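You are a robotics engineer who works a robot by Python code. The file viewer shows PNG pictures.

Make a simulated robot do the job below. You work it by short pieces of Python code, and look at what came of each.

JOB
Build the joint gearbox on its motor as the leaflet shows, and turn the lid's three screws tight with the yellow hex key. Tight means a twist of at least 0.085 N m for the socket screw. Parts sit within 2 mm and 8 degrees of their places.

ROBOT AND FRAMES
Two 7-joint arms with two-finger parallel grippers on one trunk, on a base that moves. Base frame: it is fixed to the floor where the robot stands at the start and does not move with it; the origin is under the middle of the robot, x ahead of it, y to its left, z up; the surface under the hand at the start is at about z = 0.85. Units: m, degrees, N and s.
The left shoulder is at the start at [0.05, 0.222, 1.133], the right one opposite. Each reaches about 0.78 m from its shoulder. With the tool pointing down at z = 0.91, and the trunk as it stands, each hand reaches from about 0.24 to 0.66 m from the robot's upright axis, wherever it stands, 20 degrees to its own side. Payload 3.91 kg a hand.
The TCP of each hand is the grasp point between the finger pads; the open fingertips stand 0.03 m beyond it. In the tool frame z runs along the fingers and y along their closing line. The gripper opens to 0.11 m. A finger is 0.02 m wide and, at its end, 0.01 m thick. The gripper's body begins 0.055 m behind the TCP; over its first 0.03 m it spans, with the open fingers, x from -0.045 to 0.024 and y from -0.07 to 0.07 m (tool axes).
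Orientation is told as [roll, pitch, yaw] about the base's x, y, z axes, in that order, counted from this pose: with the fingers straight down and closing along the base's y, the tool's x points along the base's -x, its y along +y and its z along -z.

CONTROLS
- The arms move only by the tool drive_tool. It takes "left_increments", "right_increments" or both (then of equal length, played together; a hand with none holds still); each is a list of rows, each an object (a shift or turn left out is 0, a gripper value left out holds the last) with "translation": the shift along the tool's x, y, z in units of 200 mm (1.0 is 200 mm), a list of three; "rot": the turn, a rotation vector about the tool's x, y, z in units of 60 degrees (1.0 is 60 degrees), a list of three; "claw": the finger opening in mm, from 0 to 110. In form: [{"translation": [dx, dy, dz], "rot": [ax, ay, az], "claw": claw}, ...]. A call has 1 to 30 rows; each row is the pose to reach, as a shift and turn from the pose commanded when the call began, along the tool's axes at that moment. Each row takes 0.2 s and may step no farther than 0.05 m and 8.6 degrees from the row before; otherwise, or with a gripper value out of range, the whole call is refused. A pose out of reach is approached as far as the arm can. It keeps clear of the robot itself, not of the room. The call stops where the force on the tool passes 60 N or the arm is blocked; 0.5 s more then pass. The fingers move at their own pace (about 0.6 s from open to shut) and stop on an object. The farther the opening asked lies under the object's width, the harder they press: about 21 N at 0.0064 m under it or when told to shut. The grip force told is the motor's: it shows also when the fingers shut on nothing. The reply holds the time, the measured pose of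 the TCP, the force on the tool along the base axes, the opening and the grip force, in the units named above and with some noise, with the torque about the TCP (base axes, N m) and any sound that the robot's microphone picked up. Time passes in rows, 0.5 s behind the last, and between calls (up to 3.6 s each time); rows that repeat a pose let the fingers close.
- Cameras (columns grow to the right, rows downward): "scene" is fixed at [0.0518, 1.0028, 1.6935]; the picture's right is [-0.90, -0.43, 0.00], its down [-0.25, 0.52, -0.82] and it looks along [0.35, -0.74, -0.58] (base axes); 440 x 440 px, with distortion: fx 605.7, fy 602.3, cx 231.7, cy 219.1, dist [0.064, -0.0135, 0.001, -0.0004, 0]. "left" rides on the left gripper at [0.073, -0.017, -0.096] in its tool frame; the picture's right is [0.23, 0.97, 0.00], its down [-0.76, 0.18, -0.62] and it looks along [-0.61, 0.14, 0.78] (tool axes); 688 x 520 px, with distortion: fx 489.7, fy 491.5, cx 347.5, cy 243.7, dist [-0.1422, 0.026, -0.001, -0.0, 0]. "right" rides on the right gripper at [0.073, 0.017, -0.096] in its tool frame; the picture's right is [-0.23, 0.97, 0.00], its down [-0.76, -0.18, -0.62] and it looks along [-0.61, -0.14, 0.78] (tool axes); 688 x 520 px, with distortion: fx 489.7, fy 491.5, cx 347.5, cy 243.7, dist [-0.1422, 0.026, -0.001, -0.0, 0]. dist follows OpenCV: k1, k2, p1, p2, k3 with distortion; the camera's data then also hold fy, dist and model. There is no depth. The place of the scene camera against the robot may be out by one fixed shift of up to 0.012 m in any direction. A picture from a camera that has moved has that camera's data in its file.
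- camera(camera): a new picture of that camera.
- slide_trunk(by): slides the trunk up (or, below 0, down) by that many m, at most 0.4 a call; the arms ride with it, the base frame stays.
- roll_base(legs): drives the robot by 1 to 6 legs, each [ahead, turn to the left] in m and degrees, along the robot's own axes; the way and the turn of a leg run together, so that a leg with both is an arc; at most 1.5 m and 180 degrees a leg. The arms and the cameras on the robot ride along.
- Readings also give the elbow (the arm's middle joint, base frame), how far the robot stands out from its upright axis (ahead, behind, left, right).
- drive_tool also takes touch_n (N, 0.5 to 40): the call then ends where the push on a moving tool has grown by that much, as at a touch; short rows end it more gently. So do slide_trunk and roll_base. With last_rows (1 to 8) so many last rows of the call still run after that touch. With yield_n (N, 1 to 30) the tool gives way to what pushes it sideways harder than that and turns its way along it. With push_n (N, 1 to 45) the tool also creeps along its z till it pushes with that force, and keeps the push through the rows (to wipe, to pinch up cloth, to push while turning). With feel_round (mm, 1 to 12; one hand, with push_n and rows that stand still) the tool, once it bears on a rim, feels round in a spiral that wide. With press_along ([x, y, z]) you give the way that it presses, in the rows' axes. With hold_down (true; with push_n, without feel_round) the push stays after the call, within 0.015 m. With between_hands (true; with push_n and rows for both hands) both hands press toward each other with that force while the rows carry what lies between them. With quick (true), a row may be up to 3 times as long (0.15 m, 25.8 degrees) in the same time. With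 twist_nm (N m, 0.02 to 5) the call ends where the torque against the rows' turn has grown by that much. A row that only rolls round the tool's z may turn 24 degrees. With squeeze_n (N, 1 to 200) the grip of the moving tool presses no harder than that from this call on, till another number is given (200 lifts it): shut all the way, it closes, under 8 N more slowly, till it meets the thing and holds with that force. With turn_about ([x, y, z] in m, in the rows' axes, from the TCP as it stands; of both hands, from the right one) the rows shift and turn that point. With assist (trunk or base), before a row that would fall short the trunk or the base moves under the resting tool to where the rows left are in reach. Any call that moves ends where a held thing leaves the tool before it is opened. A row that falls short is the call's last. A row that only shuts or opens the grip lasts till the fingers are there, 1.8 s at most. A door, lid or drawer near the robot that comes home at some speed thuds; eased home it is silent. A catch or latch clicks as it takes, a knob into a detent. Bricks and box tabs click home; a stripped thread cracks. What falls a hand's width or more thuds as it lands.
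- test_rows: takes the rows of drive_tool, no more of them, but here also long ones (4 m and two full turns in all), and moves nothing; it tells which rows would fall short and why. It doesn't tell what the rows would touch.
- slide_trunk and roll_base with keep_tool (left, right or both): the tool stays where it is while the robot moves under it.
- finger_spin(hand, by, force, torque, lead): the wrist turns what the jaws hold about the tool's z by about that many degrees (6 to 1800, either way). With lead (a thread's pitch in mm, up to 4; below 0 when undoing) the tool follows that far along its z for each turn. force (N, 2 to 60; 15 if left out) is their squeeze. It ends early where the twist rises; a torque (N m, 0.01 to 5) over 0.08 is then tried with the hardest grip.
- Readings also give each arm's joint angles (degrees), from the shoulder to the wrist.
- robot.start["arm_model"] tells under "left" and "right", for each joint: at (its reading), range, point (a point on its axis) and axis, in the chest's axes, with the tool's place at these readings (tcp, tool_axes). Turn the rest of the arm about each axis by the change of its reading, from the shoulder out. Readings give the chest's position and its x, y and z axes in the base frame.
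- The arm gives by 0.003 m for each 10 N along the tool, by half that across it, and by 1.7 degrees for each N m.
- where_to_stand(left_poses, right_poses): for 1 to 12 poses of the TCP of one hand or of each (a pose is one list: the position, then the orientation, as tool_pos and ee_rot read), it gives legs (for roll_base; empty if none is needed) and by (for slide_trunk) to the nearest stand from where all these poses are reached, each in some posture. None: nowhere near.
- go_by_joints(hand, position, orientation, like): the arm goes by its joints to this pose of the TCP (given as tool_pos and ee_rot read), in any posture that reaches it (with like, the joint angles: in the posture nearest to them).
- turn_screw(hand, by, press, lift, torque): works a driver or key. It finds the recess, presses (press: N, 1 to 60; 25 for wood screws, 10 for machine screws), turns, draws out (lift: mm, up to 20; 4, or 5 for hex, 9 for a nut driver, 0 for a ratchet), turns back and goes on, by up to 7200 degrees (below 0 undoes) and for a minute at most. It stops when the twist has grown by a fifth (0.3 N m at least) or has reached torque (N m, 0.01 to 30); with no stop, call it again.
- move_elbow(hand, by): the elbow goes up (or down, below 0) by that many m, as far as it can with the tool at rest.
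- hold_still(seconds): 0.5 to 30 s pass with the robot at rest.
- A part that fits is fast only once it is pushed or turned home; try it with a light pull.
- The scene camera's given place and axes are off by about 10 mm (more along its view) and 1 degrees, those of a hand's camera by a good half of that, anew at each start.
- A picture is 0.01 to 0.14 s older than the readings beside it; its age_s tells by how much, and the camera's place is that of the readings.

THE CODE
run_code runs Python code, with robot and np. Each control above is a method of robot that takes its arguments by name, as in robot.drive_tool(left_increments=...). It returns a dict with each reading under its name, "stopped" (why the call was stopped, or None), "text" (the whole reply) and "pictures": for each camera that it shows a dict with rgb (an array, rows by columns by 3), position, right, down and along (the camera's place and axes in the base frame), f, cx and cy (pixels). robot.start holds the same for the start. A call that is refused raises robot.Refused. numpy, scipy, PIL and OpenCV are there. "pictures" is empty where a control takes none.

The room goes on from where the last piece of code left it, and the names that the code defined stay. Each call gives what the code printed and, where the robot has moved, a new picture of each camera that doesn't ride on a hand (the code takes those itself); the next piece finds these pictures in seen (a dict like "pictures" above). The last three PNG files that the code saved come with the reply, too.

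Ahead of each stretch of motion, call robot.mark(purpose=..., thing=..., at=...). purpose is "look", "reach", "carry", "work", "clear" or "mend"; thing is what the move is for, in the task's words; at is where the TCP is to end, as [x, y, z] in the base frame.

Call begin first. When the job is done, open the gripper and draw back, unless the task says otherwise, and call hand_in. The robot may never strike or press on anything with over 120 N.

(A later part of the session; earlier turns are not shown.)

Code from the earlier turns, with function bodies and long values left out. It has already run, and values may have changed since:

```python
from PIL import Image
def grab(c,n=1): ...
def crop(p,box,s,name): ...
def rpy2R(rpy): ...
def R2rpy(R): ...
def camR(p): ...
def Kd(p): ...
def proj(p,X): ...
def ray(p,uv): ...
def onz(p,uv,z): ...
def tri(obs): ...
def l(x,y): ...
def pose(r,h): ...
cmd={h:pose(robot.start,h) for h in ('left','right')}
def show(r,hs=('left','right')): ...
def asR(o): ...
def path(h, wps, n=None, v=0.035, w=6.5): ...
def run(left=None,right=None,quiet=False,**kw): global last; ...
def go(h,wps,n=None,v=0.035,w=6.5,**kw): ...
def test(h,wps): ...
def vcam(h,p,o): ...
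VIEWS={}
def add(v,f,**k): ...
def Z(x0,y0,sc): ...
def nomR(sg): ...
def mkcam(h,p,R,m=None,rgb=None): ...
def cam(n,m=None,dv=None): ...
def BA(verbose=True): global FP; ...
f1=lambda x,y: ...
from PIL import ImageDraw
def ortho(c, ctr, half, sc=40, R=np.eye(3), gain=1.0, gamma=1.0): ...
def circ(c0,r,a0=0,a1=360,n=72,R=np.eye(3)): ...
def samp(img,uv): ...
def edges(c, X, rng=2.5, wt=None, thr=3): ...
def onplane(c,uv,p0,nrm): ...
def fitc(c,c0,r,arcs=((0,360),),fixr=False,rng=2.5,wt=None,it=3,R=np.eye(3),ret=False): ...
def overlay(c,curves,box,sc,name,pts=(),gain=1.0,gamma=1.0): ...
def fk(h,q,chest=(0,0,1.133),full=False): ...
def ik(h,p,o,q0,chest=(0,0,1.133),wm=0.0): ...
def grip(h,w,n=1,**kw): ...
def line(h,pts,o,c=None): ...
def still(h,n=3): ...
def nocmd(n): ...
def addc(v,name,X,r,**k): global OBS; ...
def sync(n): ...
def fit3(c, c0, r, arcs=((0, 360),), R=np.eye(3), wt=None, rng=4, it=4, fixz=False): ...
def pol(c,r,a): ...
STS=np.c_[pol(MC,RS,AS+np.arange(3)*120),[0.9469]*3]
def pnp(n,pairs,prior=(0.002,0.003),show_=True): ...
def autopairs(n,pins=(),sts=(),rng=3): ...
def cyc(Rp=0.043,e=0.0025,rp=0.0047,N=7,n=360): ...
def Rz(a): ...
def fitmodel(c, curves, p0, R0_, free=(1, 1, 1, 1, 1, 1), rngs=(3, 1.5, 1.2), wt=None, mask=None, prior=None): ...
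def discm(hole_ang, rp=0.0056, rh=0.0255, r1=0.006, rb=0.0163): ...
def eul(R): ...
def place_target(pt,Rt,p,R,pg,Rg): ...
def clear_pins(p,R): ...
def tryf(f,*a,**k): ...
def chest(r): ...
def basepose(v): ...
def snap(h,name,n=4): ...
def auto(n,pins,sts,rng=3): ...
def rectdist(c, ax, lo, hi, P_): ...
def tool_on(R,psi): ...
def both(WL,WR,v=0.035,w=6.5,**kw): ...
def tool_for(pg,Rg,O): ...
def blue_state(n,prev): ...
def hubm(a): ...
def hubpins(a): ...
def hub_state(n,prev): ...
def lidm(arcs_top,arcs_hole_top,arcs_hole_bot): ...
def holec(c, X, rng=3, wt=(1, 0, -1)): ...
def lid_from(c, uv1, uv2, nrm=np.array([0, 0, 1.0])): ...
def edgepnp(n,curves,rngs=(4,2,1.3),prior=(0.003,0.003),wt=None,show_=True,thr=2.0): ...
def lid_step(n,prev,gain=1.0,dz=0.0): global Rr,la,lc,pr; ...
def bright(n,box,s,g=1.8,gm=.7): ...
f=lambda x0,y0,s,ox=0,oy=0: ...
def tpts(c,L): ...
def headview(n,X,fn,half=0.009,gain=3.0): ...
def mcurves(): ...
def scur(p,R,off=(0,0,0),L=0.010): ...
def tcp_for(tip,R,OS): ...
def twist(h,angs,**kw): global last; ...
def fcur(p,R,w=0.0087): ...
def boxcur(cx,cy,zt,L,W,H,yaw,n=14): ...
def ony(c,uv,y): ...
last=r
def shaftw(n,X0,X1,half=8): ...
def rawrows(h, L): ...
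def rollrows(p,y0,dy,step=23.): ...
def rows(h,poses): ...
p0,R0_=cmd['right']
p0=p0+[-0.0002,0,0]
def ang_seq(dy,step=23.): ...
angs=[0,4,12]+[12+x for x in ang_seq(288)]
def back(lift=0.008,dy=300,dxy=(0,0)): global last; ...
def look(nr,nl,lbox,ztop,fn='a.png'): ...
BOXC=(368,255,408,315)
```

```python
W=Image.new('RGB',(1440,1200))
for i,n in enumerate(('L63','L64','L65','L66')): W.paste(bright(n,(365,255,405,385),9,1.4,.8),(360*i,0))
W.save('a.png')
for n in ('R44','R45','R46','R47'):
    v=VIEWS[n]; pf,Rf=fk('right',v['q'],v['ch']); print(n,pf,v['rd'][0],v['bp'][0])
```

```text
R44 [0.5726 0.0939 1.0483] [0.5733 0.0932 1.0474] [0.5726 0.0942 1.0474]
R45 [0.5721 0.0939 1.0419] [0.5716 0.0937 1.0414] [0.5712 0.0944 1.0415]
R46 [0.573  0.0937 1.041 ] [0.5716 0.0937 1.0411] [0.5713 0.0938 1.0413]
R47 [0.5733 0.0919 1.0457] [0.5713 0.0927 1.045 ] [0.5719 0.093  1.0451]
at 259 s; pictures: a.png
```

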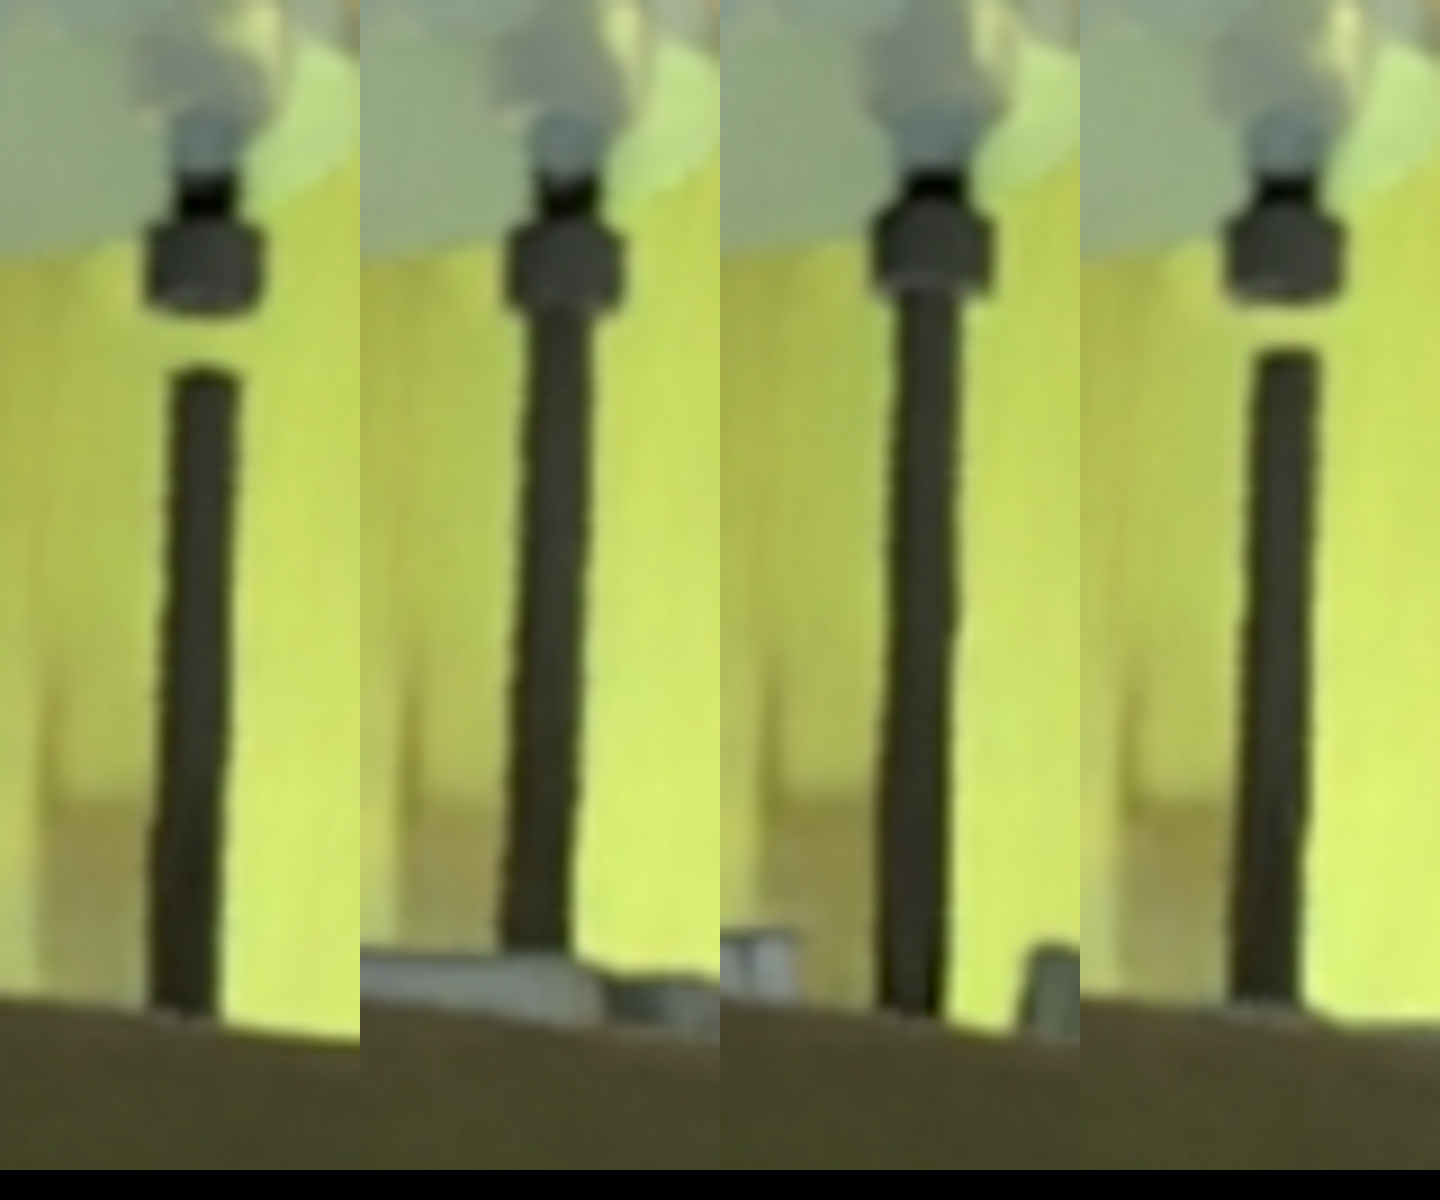

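```python
snap('right','R47b',16)
c=cam('R47b'); p,R=c['tool']; X=p+R[:,2]*(p[2]-0.9606)+[-0.0007,0.0014,0]
def hexo(I,X,a0,rad=0.00295,col='red'):
    D=ImageDraw.Draw(I)
    for k in range(6):
        u=I.to(X+rad*np.array([np.cos(np.radians(a0+60*k)),np.sin(np.radians(a0+60*k)),0])); D.ellipse([u[0]-3,u[1]-3,u[0]+3,u[1]+3],fill=col)
I=ortho(c,X,0.007,60,gain=5,gamma=.8); hexo(I,X,R2rpy(R)[2]+90); I.save('a.png')
c2=cam('R43'); W=Image.new('RGB',(1680,840))
for i,(n,k) in enumerate((('R47b',1),('R44',1))):
    cc=cam(n); I=ortho(cc,STS[k]+[0,0,0.0157],0.007,60,gain=2.5,gamma=.8); W.paste(I,(840*i,0))
W.save('b.png')
c3=cam('R39'); I=ortho(c3,STS[0]+[0,0,0.0157],0.007,60,gain=4,gamma=.8); I.save('c.png')
```

```text
R47b pose [0.5719 0.093  1.0451] [ 0.05 -0.04 37.76] minus cmd [0.6 0.3 0.1] chest z 1.14
at 259 s; pictures: a.png, b.png, c.png
```

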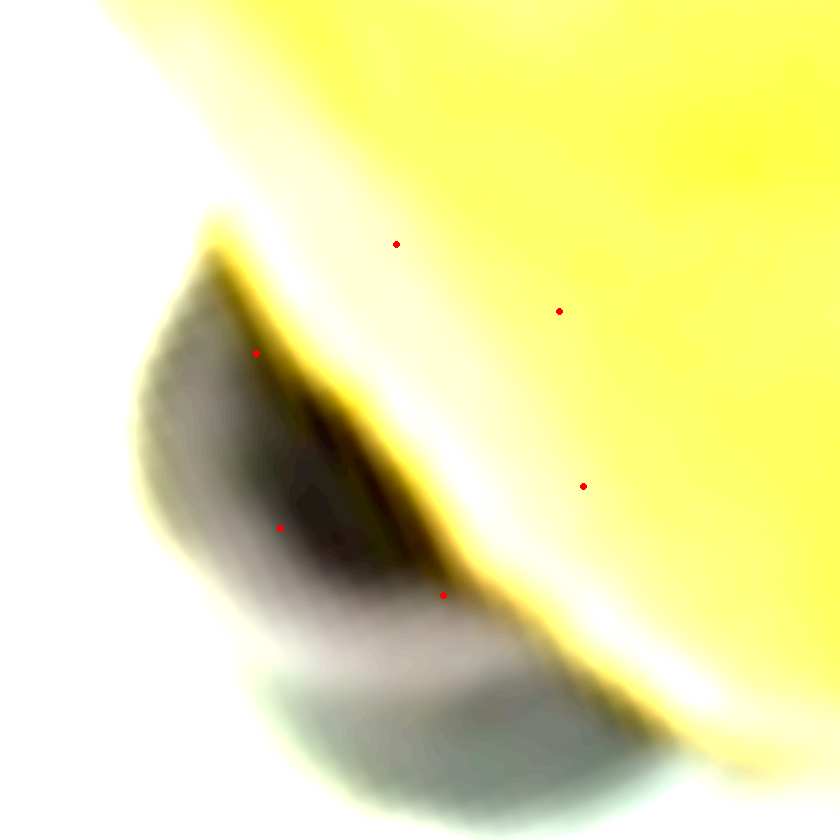

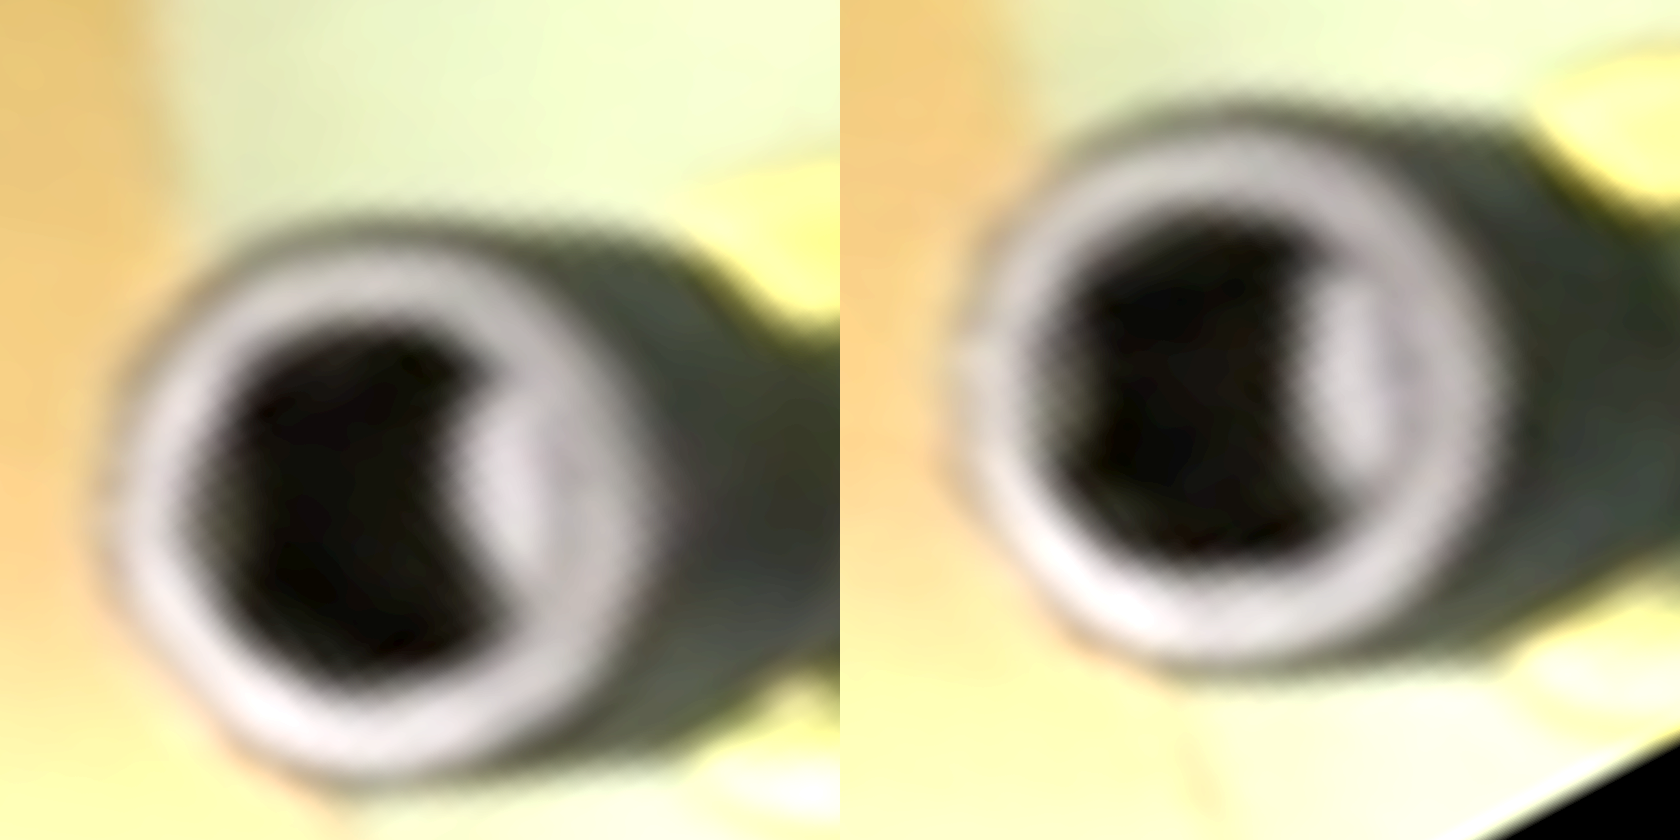

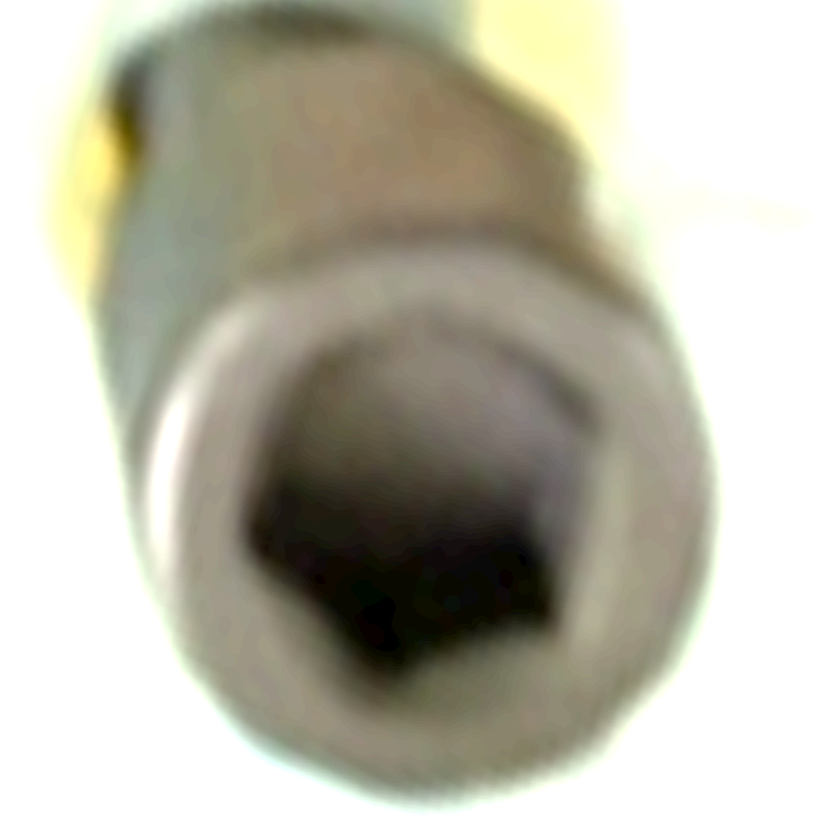

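```python
def enter(dxy,roll=0,depth=0.011,touch=5):
    global last
    R_=cmd['right'][1]; t0=R_.T@np.r_[dxy,0]
    L=[]
    if abs(roll)>0:
        n=int(np.ceil(abs(roll)/8.)); 
        for i in range(1,n+1): L.append({'translation':[float(x) for x in t0*min(1,2*i/n)/0.2],'rot':[0,0,roll*i/n/60.]})
        ds=np.arange(0.002,depth+1e-6,0.002)
    else: ds=np.arange(0.001,depth+1e-6,0.002)
    for d in ds: L.append({'translation':[float(x) for x in (t0+[0,0,d])/0.2],'rot':[0,0,roll/60.]})
    r=robot.drive_tool(right_increments=L,touch_n=touch); last=r; cmd['right']=pose(r,'right'); show(r,['right']); return r
r=enter([-0.0007,0.0015],roll=29,depth=0.012)
snap('right','R48'); snap('left','L67')
W=Image.new('RGB',(1440,1200))
for i,n in enumerate(('L65','L66','L67')): W.paste(bright(n,(365,255,405,385),9,1.4,.8),(360*i,0))
W.save('b.png')
look('R48','L67',BOXC,0.9606)
```

```text
t 260.8 stopped: stopped in row 9 (right hand): the force on the tool changed by as much as was asked; the commanded pose now lies on the row's line, as far along as the tool got
  right [0.5716, 0.0953, 1.0429] [0.0, 0.0, 9.1] F [0.5, 0.2, 1.3] T [0.01, -0.02, -0.03] w 0.0154 g 20.9 q [99.8, -12.0, -85.8, 47.0, -84.5, 98.1, -129.3]
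R48 pose [0.5719 0.096  1.0431] [-0.03 -0.01  9.15] minus cmd [0.3 0.7 0.2] chest z 1.1399
L67 pose [0.5242 0.3067 0.9937] [  5.   -34.74 -98.78] minus cmd [-0.8 -0.3 -0.3] chest z 1.1399
at 261 s; pictures: scene, b.png, a.png
```

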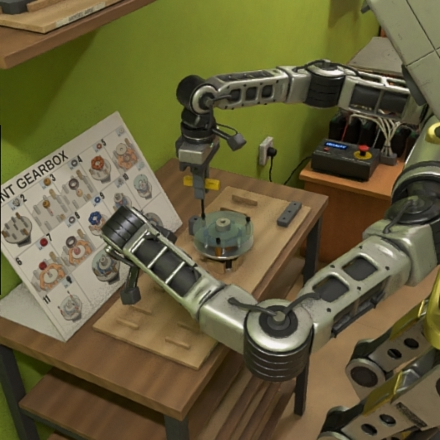

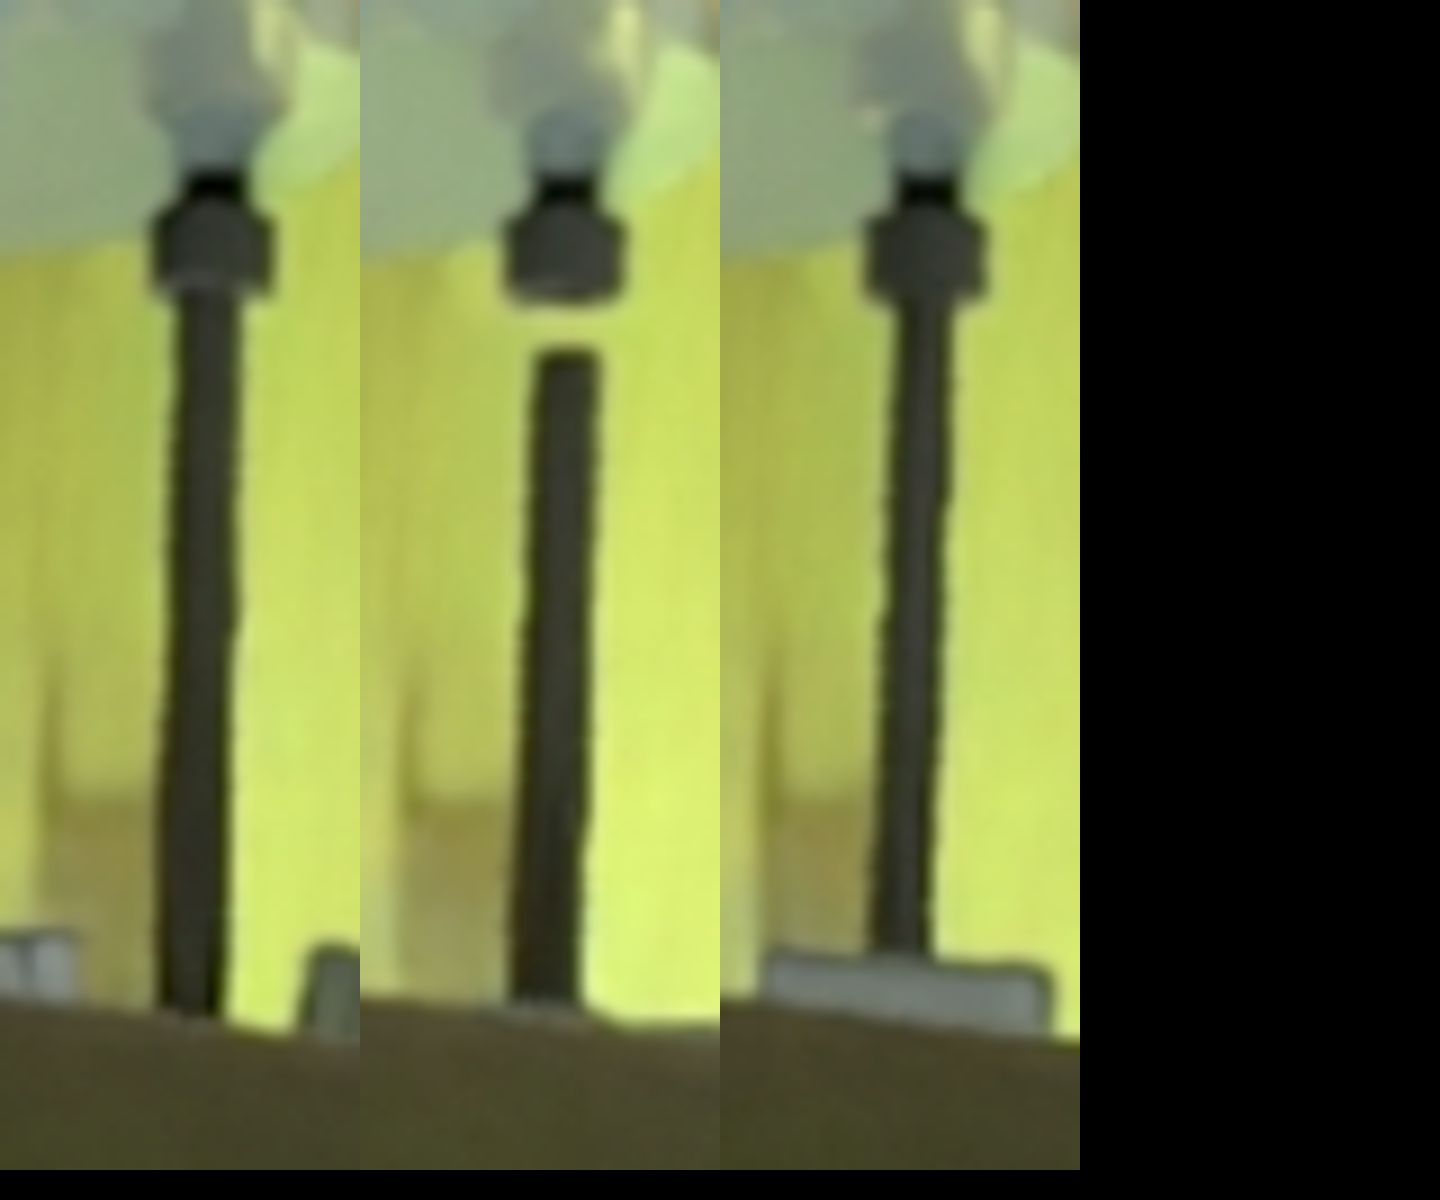

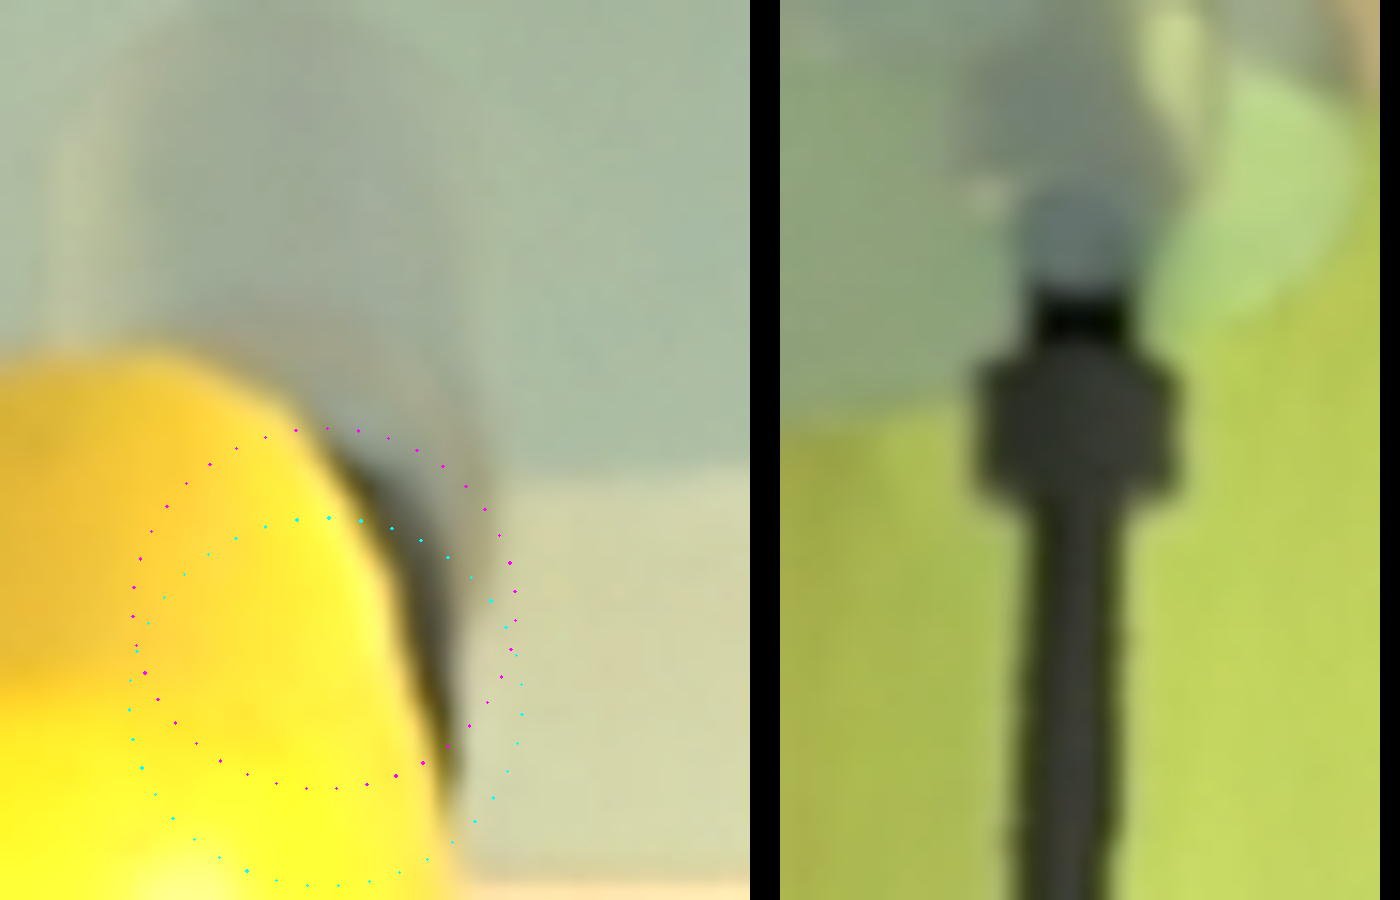

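```python
def slide(L,**kw):
    global last
    R_=cmd['right'][1]
    r=robot.drive_tool(right_increments=[{'translation':[float(x) for x in R_.T@np.r_[d[0],d[1],0]/0.2],'rot':[0,0,(d[2] if len(d)>2 else 0)/60.]} for d in L],**kw); last=r; cmd['right']=pose(r,'right'); show(r,['right']); return r
r=slide([(0,-0.0006),(0,-0.0012),(0,-0.0017),(0,-0.002),(0,-0.002)],push_n=4)
snap('right','R49'); snap('left','L68')
def strip(ns,box=(365,255,405,385),fn='b.png'):
    W=Image.new('RGB',(360*len(ns),1170))
    for i,n in enumerate(ns): W.paste(bright(n,box,9,1.4,.8),(360*i,0))
    W.save(fn)
strip(('L67','L68'))
look('R49','L68',BOXC,0.9606)
```

```text
t 262.1 stopped: None
  right [0.5713, 0.0931, 1.04] [0.0, -0.1, 9.1] F [0.9, 0.9, 3.0] T [0.09, -0.1, -0.02] w 0.0154 g 21.0 q [99.7, -11.3, -85.9, 48.0, -84.6, 97.9, -128.9]
R49 pose [0.5715 0.0942 1.0407] [-0.01 -0.16  9.14] minus cmd [0.2 1.1 0.7] chest z 1.14
L68 pose [0.5243 0.3067 0.9937] [  5.01 -34.74 -98.79] minus cmd [-0.7 -0.3 -0.3] chest z 1.14
at 262 s; pictures: scene, b.png, a.png
```

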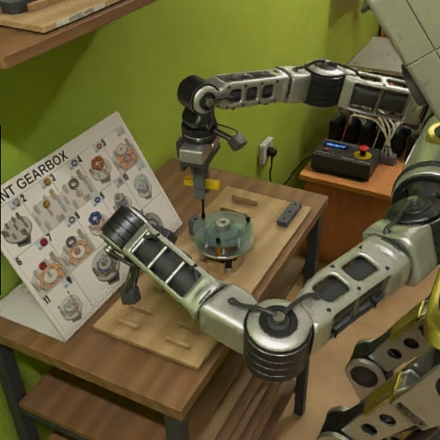

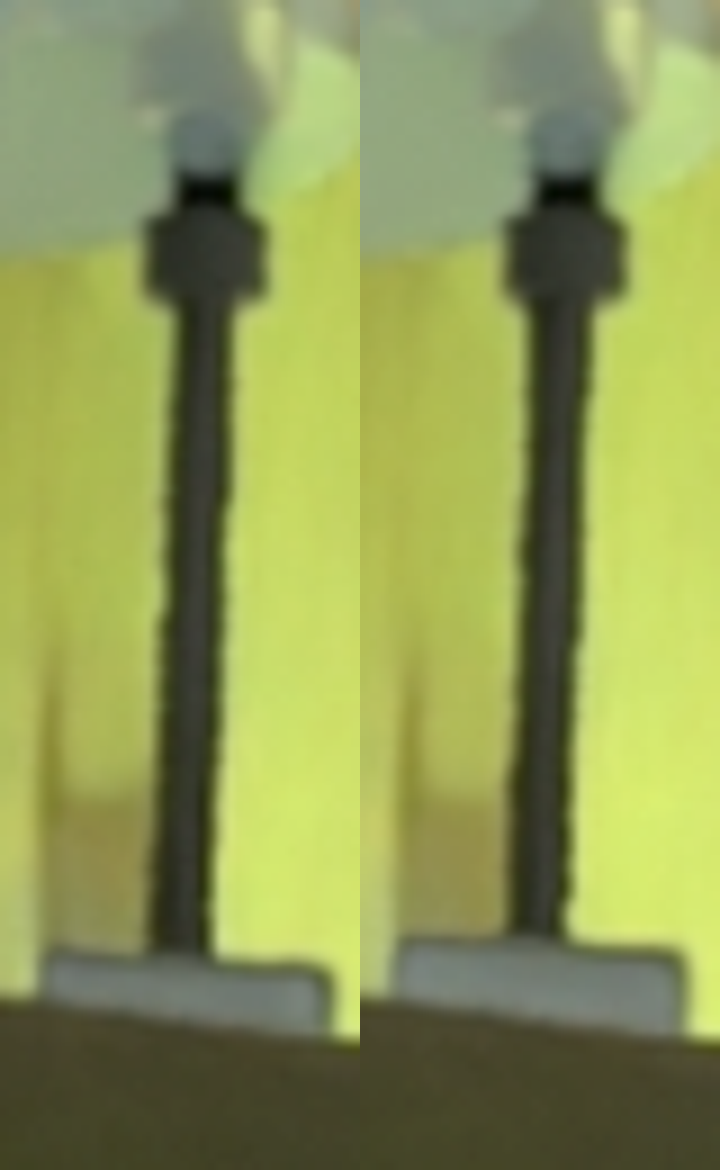

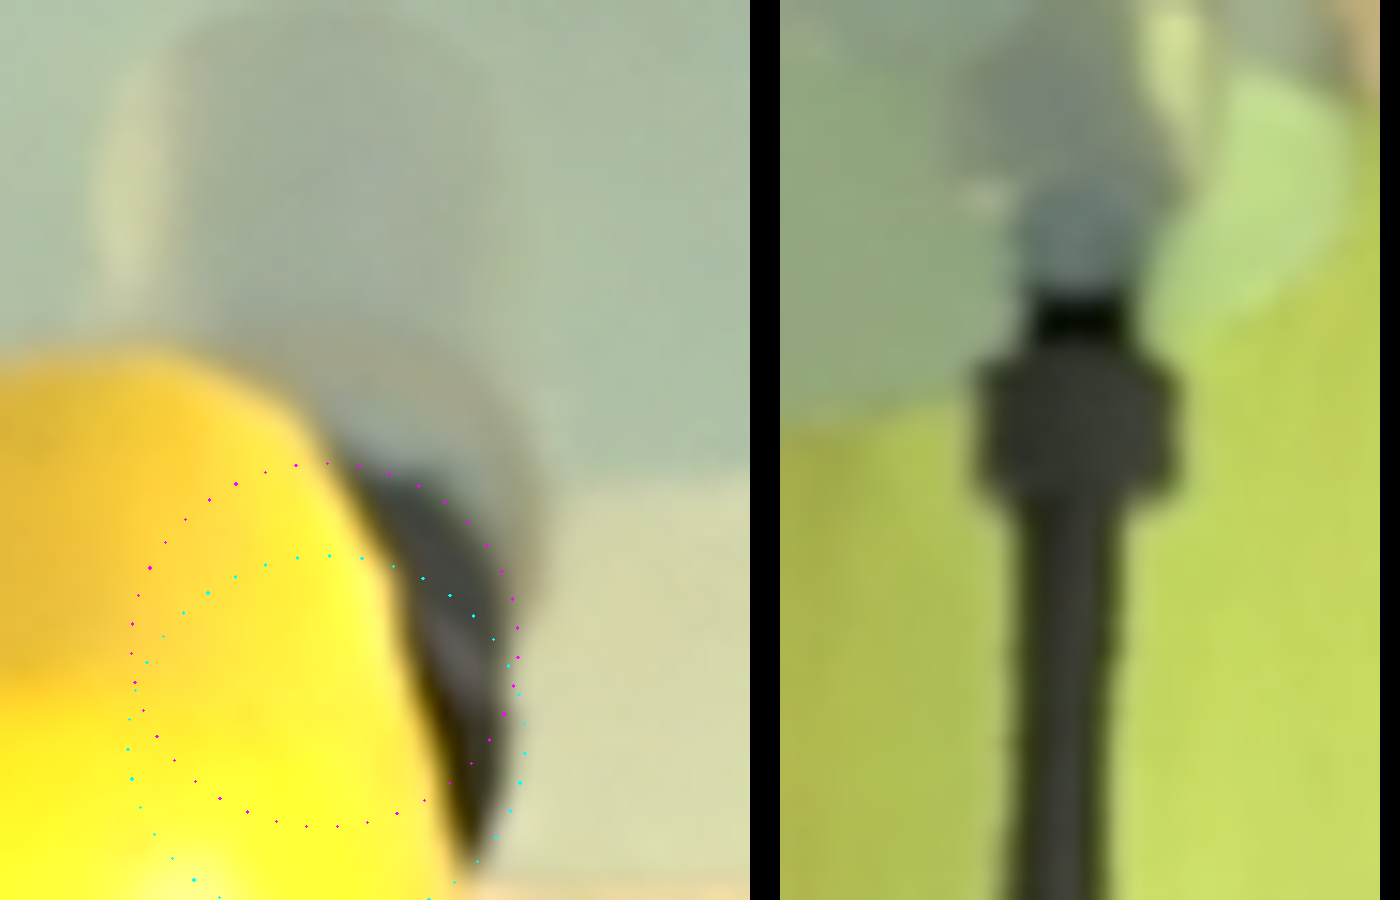

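```python
r=twist('right',ang_seq(285),push_n=8,twist_nm=0.12)
snap('right','R50'); snap('left','L69')
strip(('L65','L68','L69'))
look('R50','L69',BOXC,0.9598)
```

```text
t 265.6 stopped: None
  right [0.5713, 0.093, 1.0401] [-0.3, -0.2, 84.1] F [0.0, 0.3, 6.1] T [0.08, 0.01, 0.02] w 0.0154 g 21.5 q [103.7, -11.1, -94.3, 48.5, -75.5, 93.4, 155.6]
['stands out: [0.551, 0.293, 0.555, 0.293]', 'chest position: [0.0774, -0.0004, 1.1399]', 'chest axes: [[1.0, 0.0014, 0.0007], [-0.0014, 1.0, 0.0001], [-0.0007, -0.0001, 1.0]]']
R50 pose [0.5711 0.0939 1.0403] [-0.29 -0.23 84.09] minus cmd [-0.2  0.9  0.2] chest z 1.14
L69 pose [0.524  0.3066 0.9939] [  5.02 -34.73 -98.79] minus cmd [-1.  -0.4 -0.1] chest z 1.14
at 266 s; pictures: scene, b.png, a.png
```

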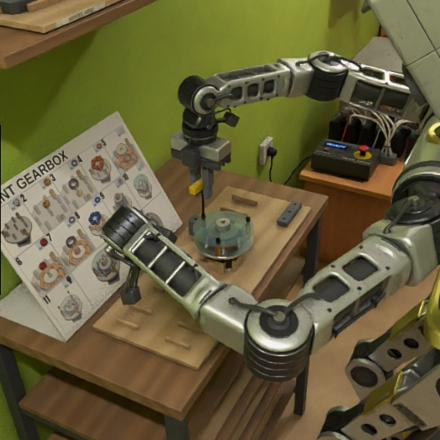

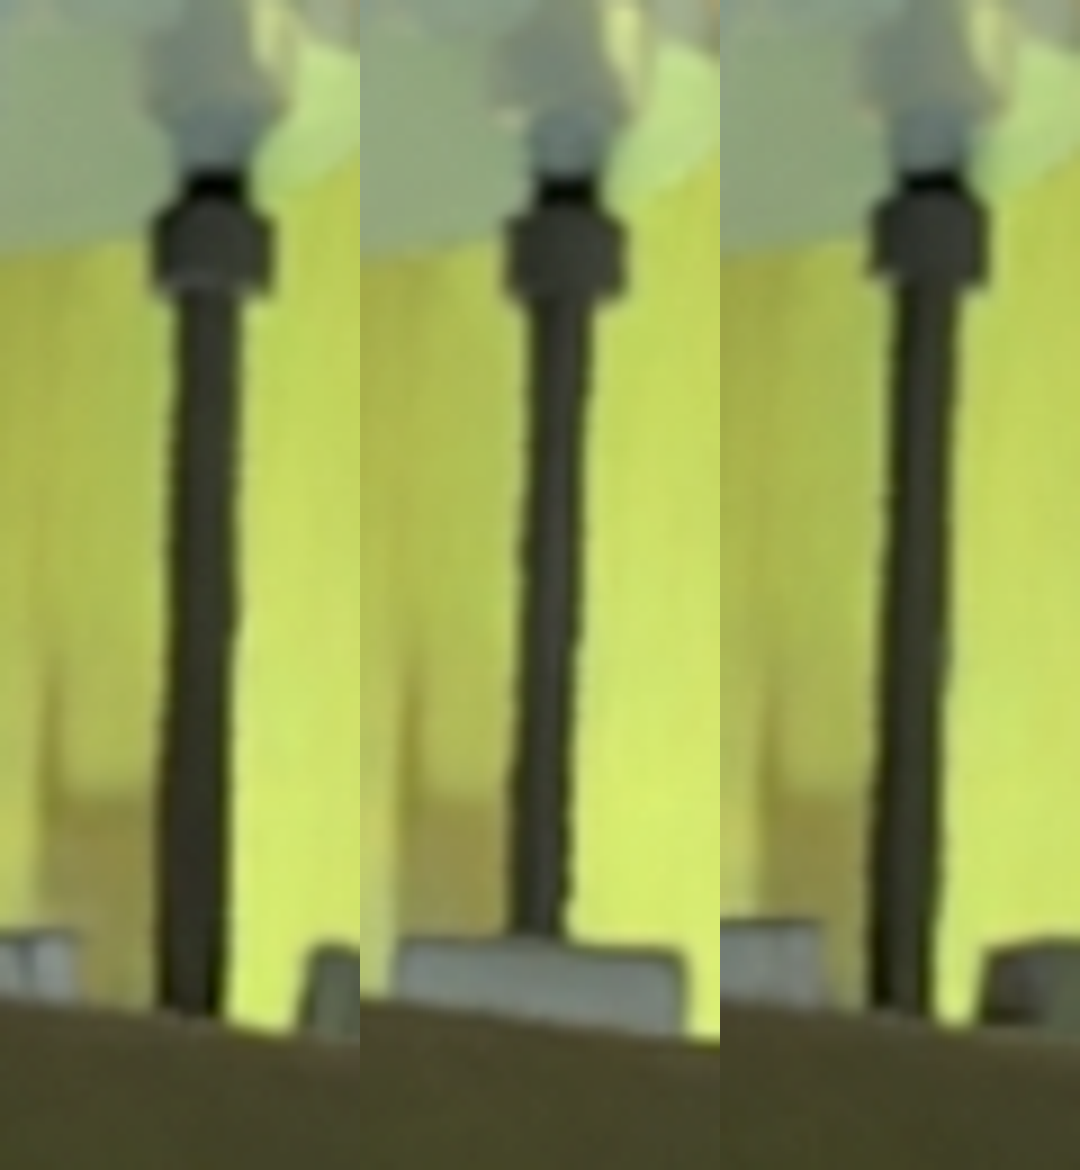

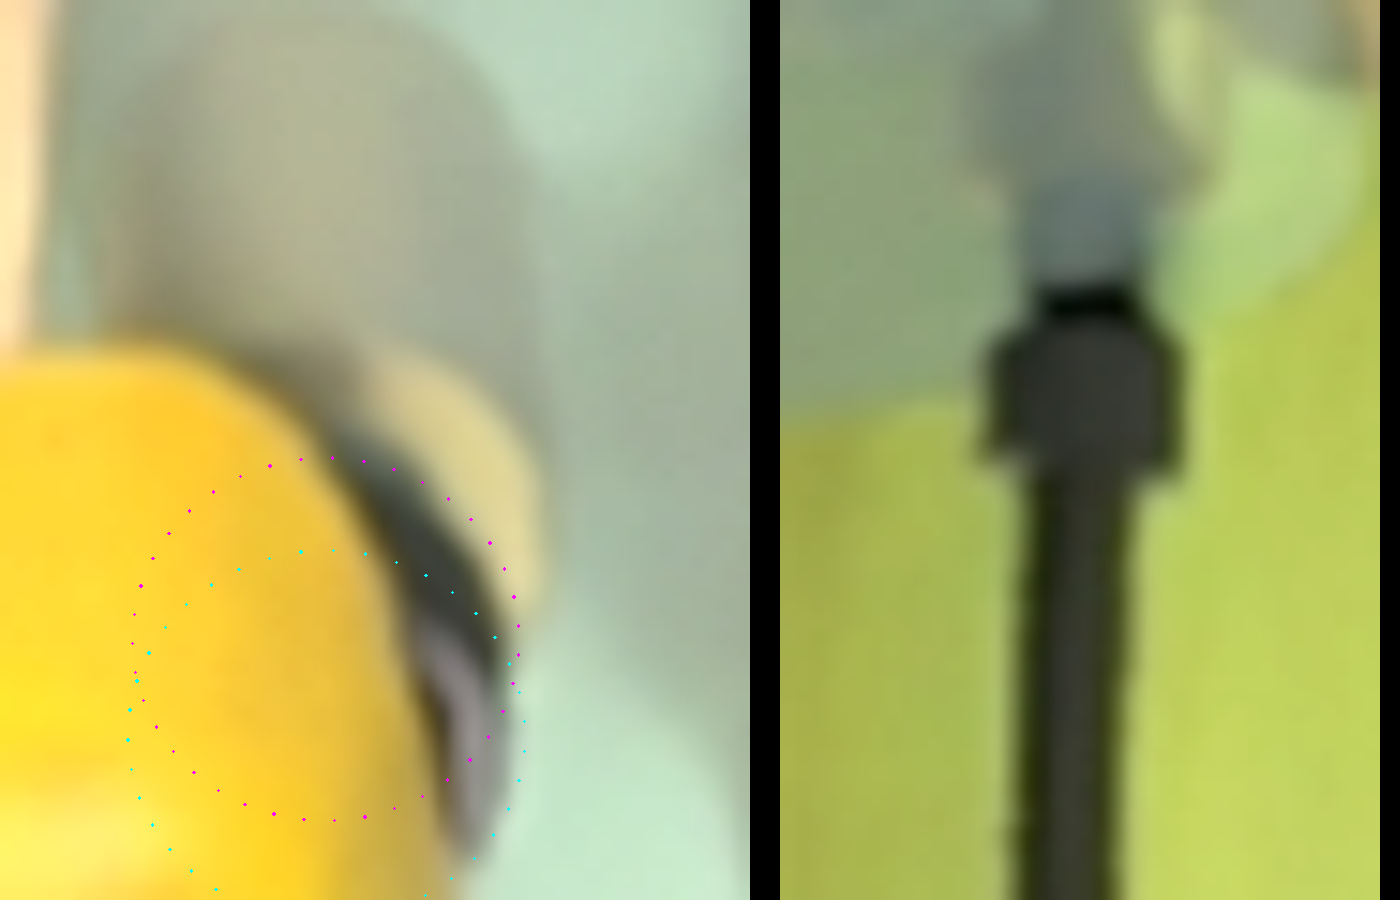

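```python
def back(lift=0.008,dy=300,dxy=(0,0),over=0):
    global last
    R_=cmd['right'][1]; tr=R_.T@np.r_[dxy,0]+[0,0,-lift]
    tr=[float(x) for x in tr/0.2]
    A_=ang_seq(dy+over)+([dy] if over else [])
    L=[{'translation':[0,0,tr[2]*0.55]},{'translation':tr}]+[{'translation':tr,'rot':[0,0,-a/60.]} for a in A_]
    r=robot.drive_tool(right_increments=L); last=r; cmd['right']=pose(r,'right'); show(r,['right']); return r
r=back(over=18)
snap('right','R51',8); snap('left','L70')
look('R51','L70',BOXC,0.9598)
c=cam('R51'); p,R=c['tool']; X=p+R[:,2]*(p[2]-0.9598)
I=ortho(c,X,0.007,60,gain=4,gamma=.8); hexo(I,X,R2rpy(R)[2]+90); I.save('b.png')
```

```text
t 269.6 stopped: None
  right [0.5703, 0.0935, 1.0439] [-0.3, 0.1, 23.6] F [0.5, -0.7, -0.5] T [0.07, 0.02, 0.01] w 0.0154 g 21.3 q [99.8, -11.7, -85.4, 47.5, -84.9, 98.5, -143.6]
R51 pose [0.5712 0.0945 1.0442] [-0.28  0.03 23.62] minus cmd [0.9 1.  0.3] chest z 1.1398
L70 pose [0.5243 0.3067 0.9937] [  5.01 -34.74 -98.79] minus cmd [-0.7 -0.3 -0.3] chest z 1.1398
at 270 s; pictures: scene, a.png, b.png
```

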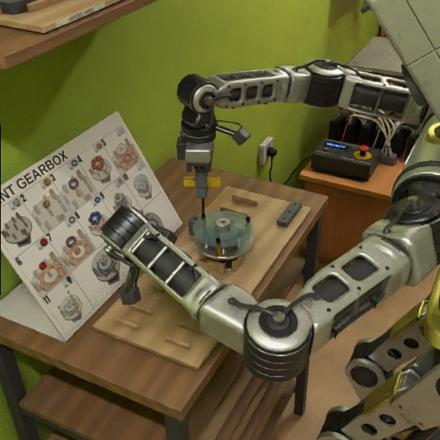

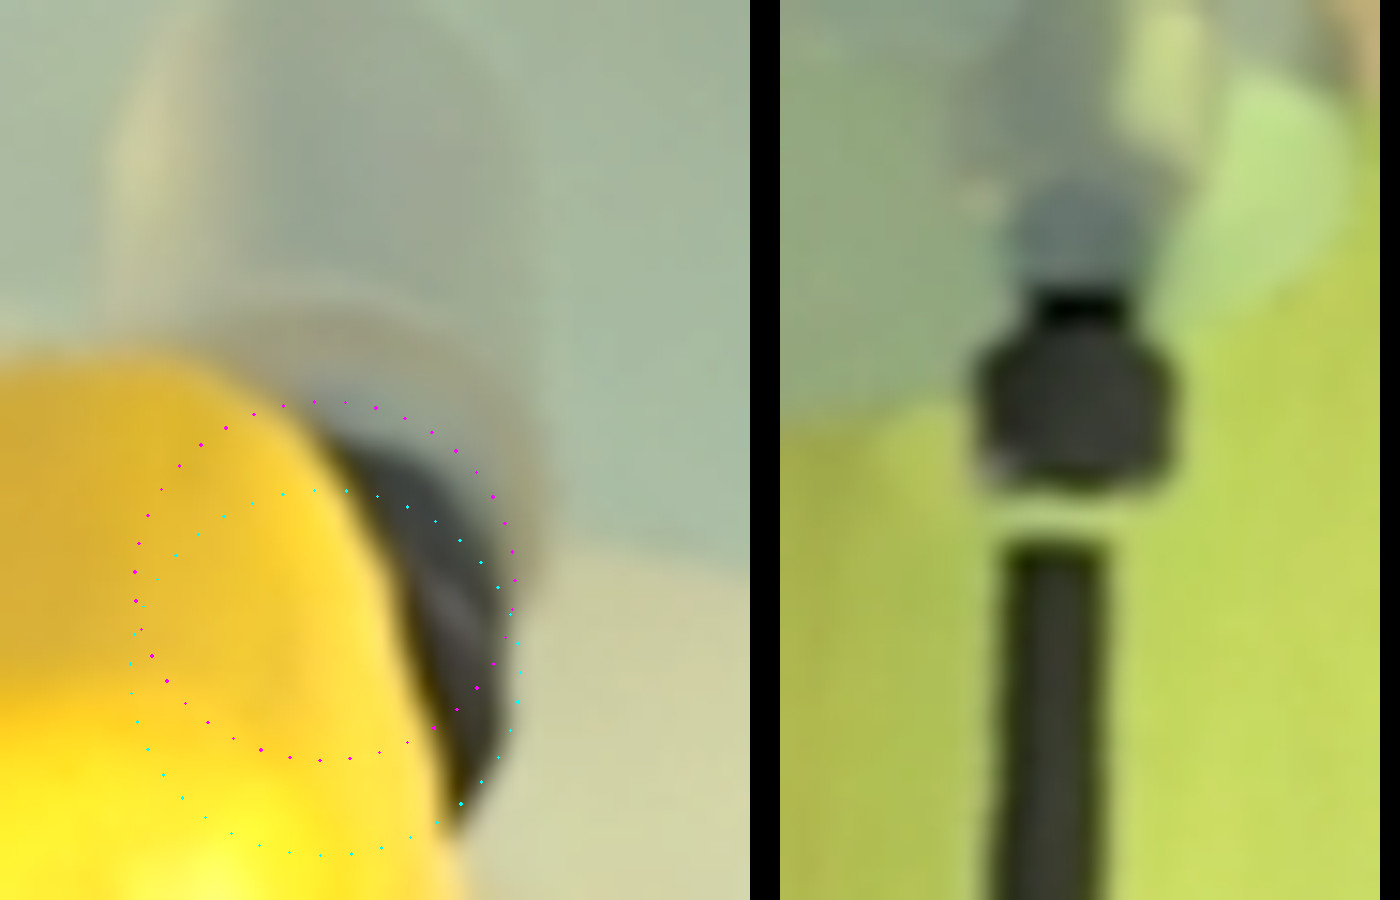

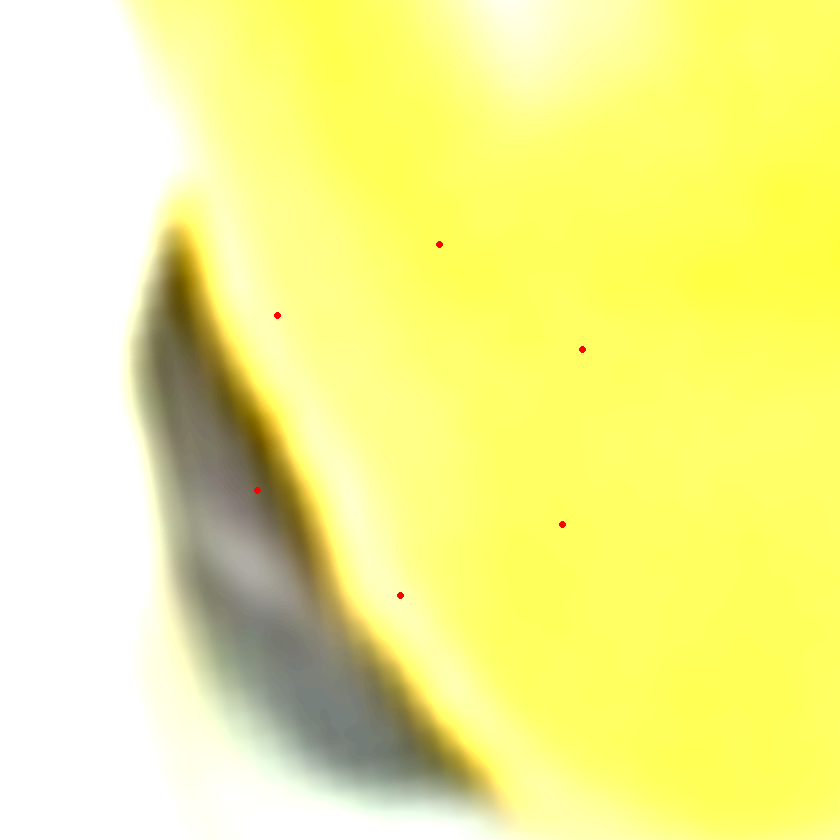

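```python
def stroke(dxy,dy=300,pre=3,push=8,tw=0.12,step=23.):
    global last
    R_=cmd['right'][1]; t0=[float(x) for x in R_.T@np.r_[dxy,0]/0.2]
    L=[{'translation':t0}]*pre+[{'translation':t0,'rot':[0,0,a/60.]} for a in ang_seq(dy,step)]
    r=robot.drive_tool(right_increments=L,push_n=push,twist_nm=tw); last=r; cmd['right']=pose(r,'right'); show(r,['right']); return r
r=stroke([0.0006,0.0001])
snap('right','R52'); snap('left','L71')
strip(('L65','L69','L71'))
look('R52','L71',BOXC,0.959)
```

```text
t 273.8 stopped: None
  right [0.5709, 0.0941, 1.0398] [-0.1, 0.0, 84.0] F [-0.6, -0.4, 7.2] T [-0.09, 0.05, 0.0] w 0.0154 g 21.0 q [103.3, -11.7, -94.0, 47.3, -75.9, 94.0, 155.0]
R52 pose [0.5718 0.0948 1.0394] [-0.01  0.03 84.02] minus cmd [ 0.9  0.7 -0.4] chest z 1.1399
L71 pose [0.524  0.3066 0.9939] [  5.03 -34.73 -98.8 ] minus cmd [-1.  -0.4 -0.1] chest z 1.1399
at 274 s; pictures: scene, b.png, a.png
```

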